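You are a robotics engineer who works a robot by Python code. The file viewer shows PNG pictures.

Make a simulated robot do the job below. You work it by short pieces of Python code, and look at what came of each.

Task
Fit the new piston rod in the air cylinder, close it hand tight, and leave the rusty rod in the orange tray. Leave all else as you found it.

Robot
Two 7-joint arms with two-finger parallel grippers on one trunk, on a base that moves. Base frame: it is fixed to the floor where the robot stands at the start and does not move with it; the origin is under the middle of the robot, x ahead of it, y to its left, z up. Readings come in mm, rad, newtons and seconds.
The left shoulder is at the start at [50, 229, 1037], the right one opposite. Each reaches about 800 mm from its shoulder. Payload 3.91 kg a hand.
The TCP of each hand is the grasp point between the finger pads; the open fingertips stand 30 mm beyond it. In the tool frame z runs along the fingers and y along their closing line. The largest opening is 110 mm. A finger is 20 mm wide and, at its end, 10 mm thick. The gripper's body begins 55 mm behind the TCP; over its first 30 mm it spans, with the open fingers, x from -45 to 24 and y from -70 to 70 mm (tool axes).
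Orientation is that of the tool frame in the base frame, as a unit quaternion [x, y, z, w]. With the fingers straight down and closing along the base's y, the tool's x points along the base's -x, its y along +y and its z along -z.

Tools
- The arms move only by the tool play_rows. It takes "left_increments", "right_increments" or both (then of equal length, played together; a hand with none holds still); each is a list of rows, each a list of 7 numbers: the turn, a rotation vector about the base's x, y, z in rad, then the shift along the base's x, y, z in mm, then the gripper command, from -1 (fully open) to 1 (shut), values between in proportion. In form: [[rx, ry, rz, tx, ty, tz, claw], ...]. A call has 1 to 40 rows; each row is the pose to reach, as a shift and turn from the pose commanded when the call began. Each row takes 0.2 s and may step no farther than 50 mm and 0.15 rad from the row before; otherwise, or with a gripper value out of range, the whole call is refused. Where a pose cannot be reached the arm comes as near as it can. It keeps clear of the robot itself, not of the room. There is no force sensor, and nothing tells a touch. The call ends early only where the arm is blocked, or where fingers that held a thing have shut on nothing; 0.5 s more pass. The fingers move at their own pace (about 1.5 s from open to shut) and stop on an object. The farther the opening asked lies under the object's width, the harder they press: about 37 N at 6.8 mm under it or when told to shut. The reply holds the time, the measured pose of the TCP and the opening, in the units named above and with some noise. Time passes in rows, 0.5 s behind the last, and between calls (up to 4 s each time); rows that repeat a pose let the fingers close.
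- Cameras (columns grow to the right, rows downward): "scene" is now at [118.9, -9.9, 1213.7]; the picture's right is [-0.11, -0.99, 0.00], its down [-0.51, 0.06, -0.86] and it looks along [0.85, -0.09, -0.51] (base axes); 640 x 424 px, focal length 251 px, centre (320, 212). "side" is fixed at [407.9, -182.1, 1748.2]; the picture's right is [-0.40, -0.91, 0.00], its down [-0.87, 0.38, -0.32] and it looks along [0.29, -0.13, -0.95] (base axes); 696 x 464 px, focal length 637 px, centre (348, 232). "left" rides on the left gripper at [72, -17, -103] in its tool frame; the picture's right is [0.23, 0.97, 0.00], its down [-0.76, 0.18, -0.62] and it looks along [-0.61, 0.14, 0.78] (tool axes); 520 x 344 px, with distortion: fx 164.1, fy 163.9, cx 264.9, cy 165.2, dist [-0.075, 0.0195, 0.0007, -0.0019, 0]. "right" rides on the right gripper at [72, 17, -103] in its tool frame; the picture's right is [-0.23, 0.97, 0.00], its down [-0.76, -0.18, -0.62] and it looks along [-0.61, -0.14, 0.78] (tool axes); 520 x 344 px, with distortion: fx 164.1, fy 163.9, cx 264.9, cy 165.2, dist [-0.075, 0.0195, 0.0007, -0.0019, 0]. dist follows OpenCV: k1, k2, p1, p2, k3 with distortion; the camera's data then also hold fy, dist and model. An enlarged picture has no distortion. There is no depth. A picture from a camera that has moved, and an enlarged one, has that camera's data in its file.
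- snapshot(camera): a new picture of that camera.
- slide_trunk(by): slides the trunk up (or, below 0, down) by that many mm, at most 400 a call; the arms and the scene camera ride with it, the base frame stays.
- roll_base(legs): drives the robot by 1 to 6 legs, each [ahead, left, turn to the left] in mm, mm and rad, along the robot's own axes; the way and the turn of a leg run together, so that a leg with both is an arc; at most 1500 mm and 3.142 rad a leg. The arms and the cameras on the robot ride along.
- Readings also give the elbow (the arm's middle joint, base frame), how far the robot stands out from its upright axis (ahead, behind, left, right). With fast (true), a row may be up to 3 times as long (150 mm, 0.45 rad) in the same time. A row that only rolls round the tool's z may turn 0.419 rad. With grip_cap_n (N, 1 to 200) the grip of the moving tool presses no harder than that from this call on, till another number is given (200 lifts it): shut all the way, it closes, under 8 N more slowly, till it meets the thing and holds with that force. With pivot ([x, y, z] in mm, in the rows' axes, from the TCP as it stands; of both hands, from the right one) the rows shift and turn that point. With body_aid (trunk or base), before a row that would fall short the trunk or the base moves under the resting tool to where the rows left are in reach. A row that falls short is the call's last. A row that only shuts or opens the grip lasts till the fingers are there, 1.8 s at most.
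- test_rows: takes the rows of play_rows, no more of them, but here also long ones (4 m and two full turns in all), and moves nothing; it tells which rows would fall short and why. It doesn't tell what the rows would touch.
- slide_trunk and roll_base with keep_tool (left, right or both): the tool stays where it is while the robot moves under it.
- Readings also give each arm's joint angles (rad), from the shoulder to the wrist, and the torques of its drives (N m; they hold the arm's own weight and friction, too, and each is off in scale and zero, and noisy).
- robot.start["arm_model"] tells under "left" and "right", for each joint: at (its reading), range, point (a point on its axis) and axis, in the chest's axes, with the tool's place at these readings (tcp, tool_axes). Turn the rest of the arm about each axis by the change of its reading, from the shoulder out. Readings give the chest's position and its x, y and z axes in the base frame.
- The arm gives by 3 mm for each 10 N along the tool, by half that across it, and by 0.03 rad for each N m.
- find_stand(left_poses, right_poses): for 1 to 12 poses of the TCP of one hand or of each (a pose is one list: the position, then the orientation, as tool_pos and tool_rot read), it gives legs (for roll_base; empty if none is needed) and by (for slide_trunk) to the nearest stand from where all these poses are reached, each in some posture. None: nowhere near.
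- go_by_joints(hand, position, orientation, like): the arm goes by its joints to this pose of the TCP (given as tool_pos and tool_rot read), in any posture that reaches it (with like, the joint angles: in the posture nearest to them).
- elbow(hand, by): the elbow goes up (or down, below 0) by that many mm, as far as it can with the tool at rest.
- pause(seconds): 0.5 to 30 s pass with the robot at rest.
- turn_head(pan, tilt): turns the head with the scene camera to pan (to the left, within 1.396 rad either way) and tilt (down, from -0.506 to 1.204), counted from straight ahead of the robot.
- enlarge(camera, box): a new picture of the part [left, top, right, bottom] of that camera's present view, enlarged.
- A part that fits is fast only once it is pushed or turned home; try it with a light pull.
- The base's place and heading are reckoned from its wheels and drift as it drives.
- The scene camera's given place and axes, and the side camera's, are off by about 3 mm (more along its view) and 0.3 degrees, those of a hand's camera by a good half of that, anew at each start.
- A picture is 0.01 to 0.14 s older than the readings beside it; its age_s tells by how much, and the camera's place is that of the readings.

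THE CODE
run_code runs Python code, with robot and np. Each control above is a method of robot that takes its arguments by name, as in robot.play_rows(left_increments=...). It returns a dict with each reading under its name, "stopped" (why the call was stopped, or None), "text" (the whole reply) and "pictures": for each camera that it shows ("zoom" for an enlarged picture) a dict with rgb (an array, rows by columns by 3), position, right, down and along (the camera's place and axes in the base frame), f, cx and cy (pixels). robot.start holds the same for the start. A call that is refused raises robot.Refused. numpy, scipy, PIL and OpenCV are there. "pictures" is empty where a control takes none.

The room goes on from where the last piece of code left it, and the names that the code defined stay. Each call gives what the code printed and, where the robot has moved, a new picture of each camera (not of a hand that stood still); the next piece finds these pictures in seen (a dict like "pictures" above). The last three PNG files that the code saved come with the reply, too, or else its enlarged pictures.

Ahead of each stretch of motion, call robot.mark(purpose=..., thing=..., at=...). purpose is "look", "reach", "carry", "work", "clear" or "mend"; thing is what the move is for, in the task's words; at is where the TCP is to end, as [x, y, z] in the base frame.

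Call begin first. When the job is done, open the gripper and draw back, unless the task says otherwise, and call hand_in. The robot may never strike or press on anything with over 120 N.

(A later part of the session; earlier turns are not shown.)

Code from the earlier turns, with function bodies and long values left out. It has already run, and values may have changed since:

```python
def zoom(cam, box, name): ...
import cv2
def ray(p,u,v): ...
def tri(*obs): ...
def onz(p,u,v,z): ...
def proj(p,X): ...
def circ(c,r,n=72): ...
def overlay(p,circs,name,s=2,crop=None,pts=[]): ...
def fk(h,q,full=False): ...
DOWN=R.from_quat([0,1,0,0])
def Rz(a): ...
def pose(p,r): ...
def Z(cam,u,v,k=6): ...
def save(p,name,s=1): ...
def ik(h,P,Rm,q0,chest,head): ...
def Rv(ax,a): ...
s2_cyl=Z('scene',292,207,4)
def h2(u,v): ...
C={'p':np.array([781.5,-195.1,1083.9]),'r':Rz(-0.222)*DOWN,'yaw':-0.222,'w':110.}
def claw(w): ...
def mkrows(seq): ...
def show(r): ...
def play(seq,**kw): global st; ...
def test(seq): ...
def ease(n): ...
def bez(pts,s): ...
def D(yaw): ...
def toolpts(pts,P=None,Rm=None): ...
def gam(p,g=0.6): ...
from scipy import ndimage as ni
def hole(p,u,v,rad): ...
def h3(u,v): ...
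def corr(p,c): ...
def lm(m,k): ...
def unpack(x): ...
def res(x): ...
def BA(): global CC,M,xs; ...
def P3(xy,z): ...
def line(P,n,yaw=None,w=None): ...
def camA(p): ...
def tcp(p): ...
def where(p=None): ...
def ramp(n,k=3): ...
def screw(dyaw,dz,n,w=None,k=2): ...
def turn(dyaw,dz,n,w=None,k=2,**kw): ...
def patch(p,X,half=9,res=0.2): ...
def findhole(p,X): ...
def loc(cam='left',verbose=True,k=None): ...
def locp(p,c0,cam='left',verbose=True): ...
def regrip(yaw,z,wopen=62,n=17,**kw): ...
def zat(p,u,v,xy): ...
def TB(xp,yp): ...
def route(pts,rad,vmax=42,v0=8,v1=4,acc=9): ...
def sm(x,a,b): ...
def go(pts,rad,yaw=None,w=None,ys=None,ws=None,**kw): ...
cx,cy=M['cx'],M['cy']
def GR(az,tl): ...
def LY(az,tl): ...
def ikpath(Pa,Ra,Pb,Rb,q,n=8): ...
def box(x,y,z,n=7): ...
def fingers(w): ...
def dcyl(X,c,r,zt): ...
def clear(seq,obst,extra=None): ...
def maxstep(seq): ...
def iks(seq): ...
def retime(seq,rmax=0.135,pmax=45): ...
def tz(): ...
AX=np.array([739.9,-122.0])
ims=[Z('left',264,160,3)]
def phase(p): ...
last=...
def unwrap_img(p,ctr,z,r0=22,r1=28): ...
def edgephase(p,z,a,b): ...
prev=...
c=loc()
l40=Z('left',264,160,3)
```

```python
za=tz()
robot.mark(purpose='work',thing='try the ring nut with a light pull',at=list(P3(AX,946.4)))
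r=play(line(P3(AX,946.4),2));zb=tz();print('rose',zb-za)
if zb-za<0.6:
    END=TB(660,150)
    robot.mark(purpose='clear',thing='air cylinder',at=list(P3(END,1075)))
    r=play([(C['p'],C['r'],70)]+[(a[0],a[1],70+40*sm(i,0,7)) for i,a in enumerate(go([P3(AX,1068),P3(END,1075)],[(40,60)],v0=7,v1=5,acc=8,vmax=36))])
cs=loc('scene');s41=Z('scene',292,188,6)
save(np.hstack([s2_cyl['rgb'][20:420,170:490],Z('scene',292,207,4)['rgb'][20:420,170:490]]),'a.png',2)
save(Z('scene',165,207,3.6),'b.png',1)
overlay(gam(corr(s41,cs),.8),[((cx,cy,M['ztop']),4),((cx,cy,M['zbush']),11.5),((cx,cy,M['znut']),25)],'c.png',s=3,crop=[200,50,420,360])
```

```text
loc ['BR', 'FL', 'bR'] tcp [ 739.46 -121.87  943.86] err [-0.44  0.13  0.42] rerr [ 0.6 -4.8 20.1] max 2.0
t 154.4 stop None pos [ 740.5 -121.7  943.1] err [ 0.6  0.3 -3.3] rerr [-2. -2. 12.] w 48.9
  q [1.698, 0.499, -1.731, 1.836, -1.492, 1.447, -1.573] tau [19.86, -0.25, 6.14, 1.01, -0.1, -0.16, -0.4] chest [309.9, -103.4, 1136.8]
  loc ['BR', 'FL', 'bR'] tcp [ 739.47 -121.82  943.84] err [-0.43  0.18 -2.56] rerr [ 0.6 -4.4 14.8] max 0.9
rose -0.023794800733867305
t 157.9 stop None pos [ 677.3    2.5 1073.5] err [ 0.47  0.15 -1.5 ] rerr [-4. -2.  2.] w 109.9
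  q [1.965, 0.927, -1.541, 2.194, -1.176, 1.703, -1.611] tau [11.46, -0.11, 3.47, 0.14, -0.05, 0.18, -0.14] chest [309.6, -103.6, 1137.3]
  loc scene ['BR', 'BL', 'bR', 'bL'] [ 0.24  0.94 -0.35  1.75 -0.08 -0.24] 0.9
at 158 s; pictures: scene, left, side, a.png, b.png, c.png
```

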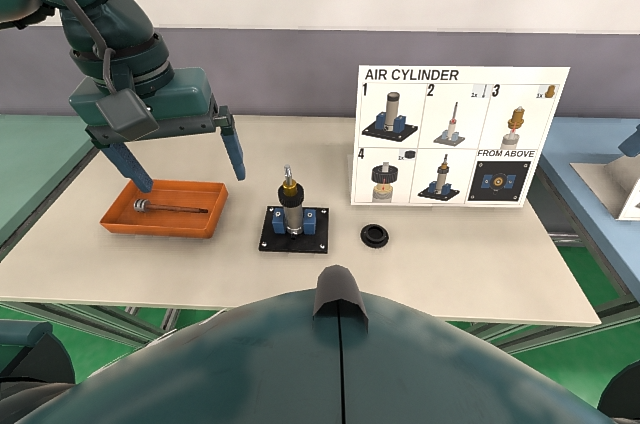

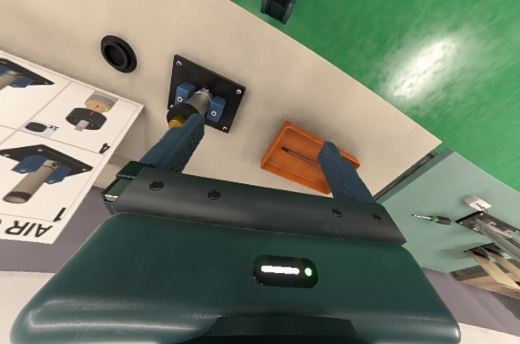

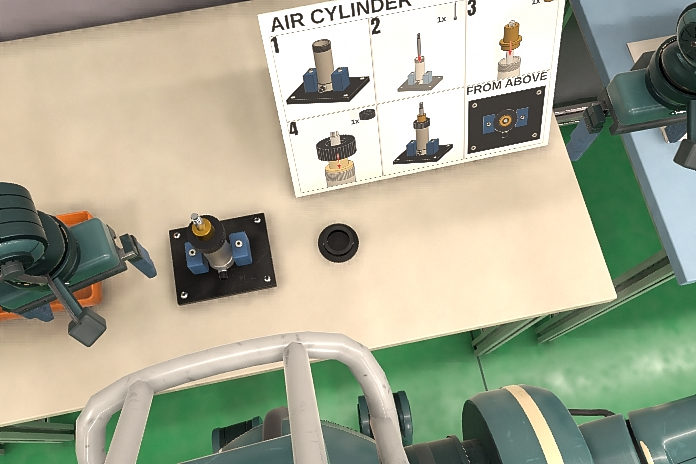

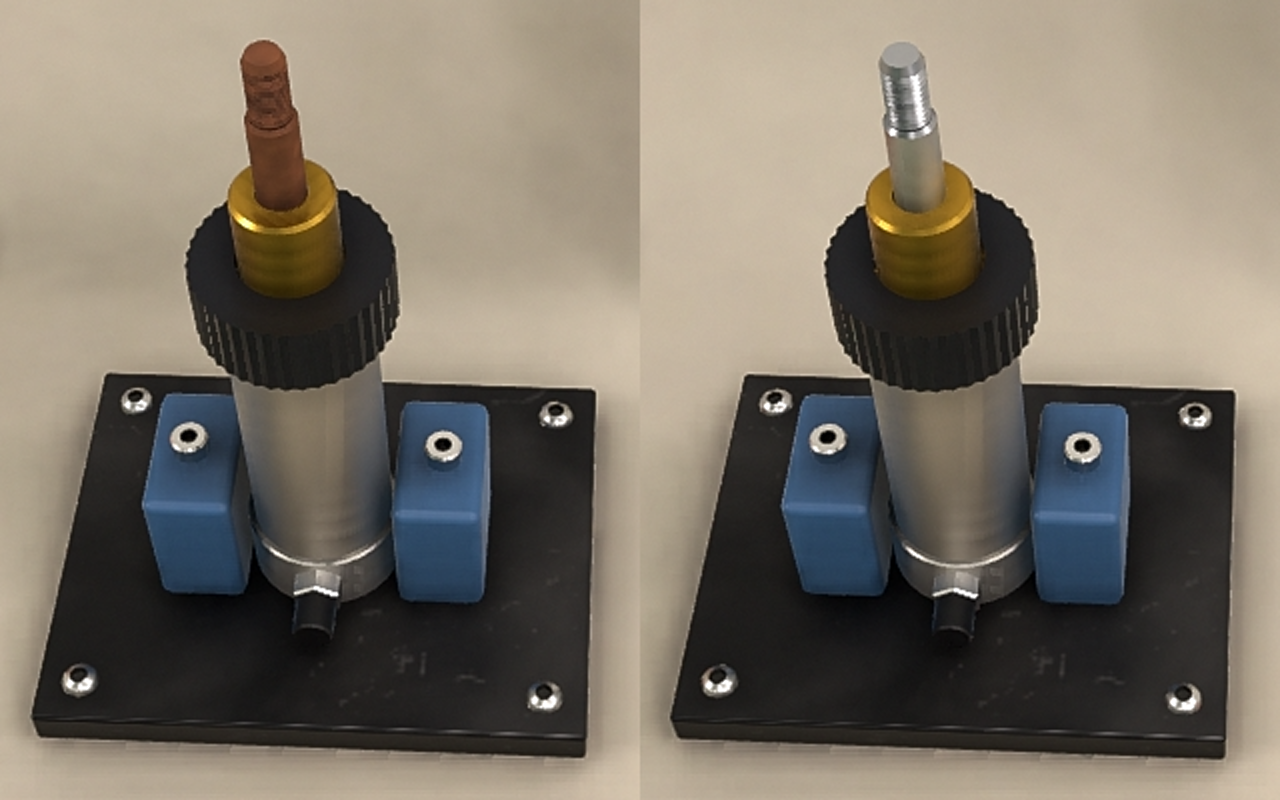

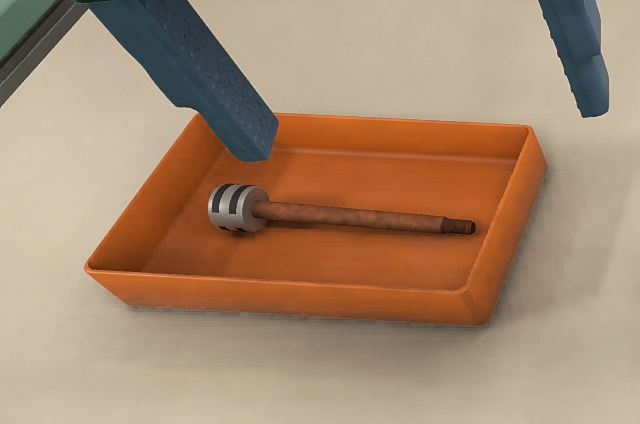

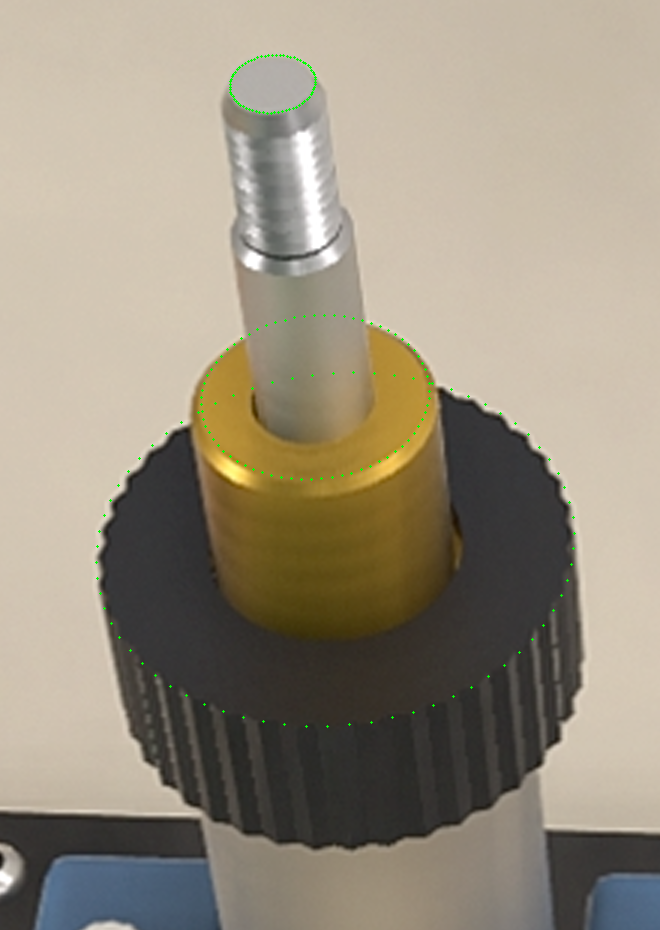

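Request:
hand_in()

```text
Handed in.
```

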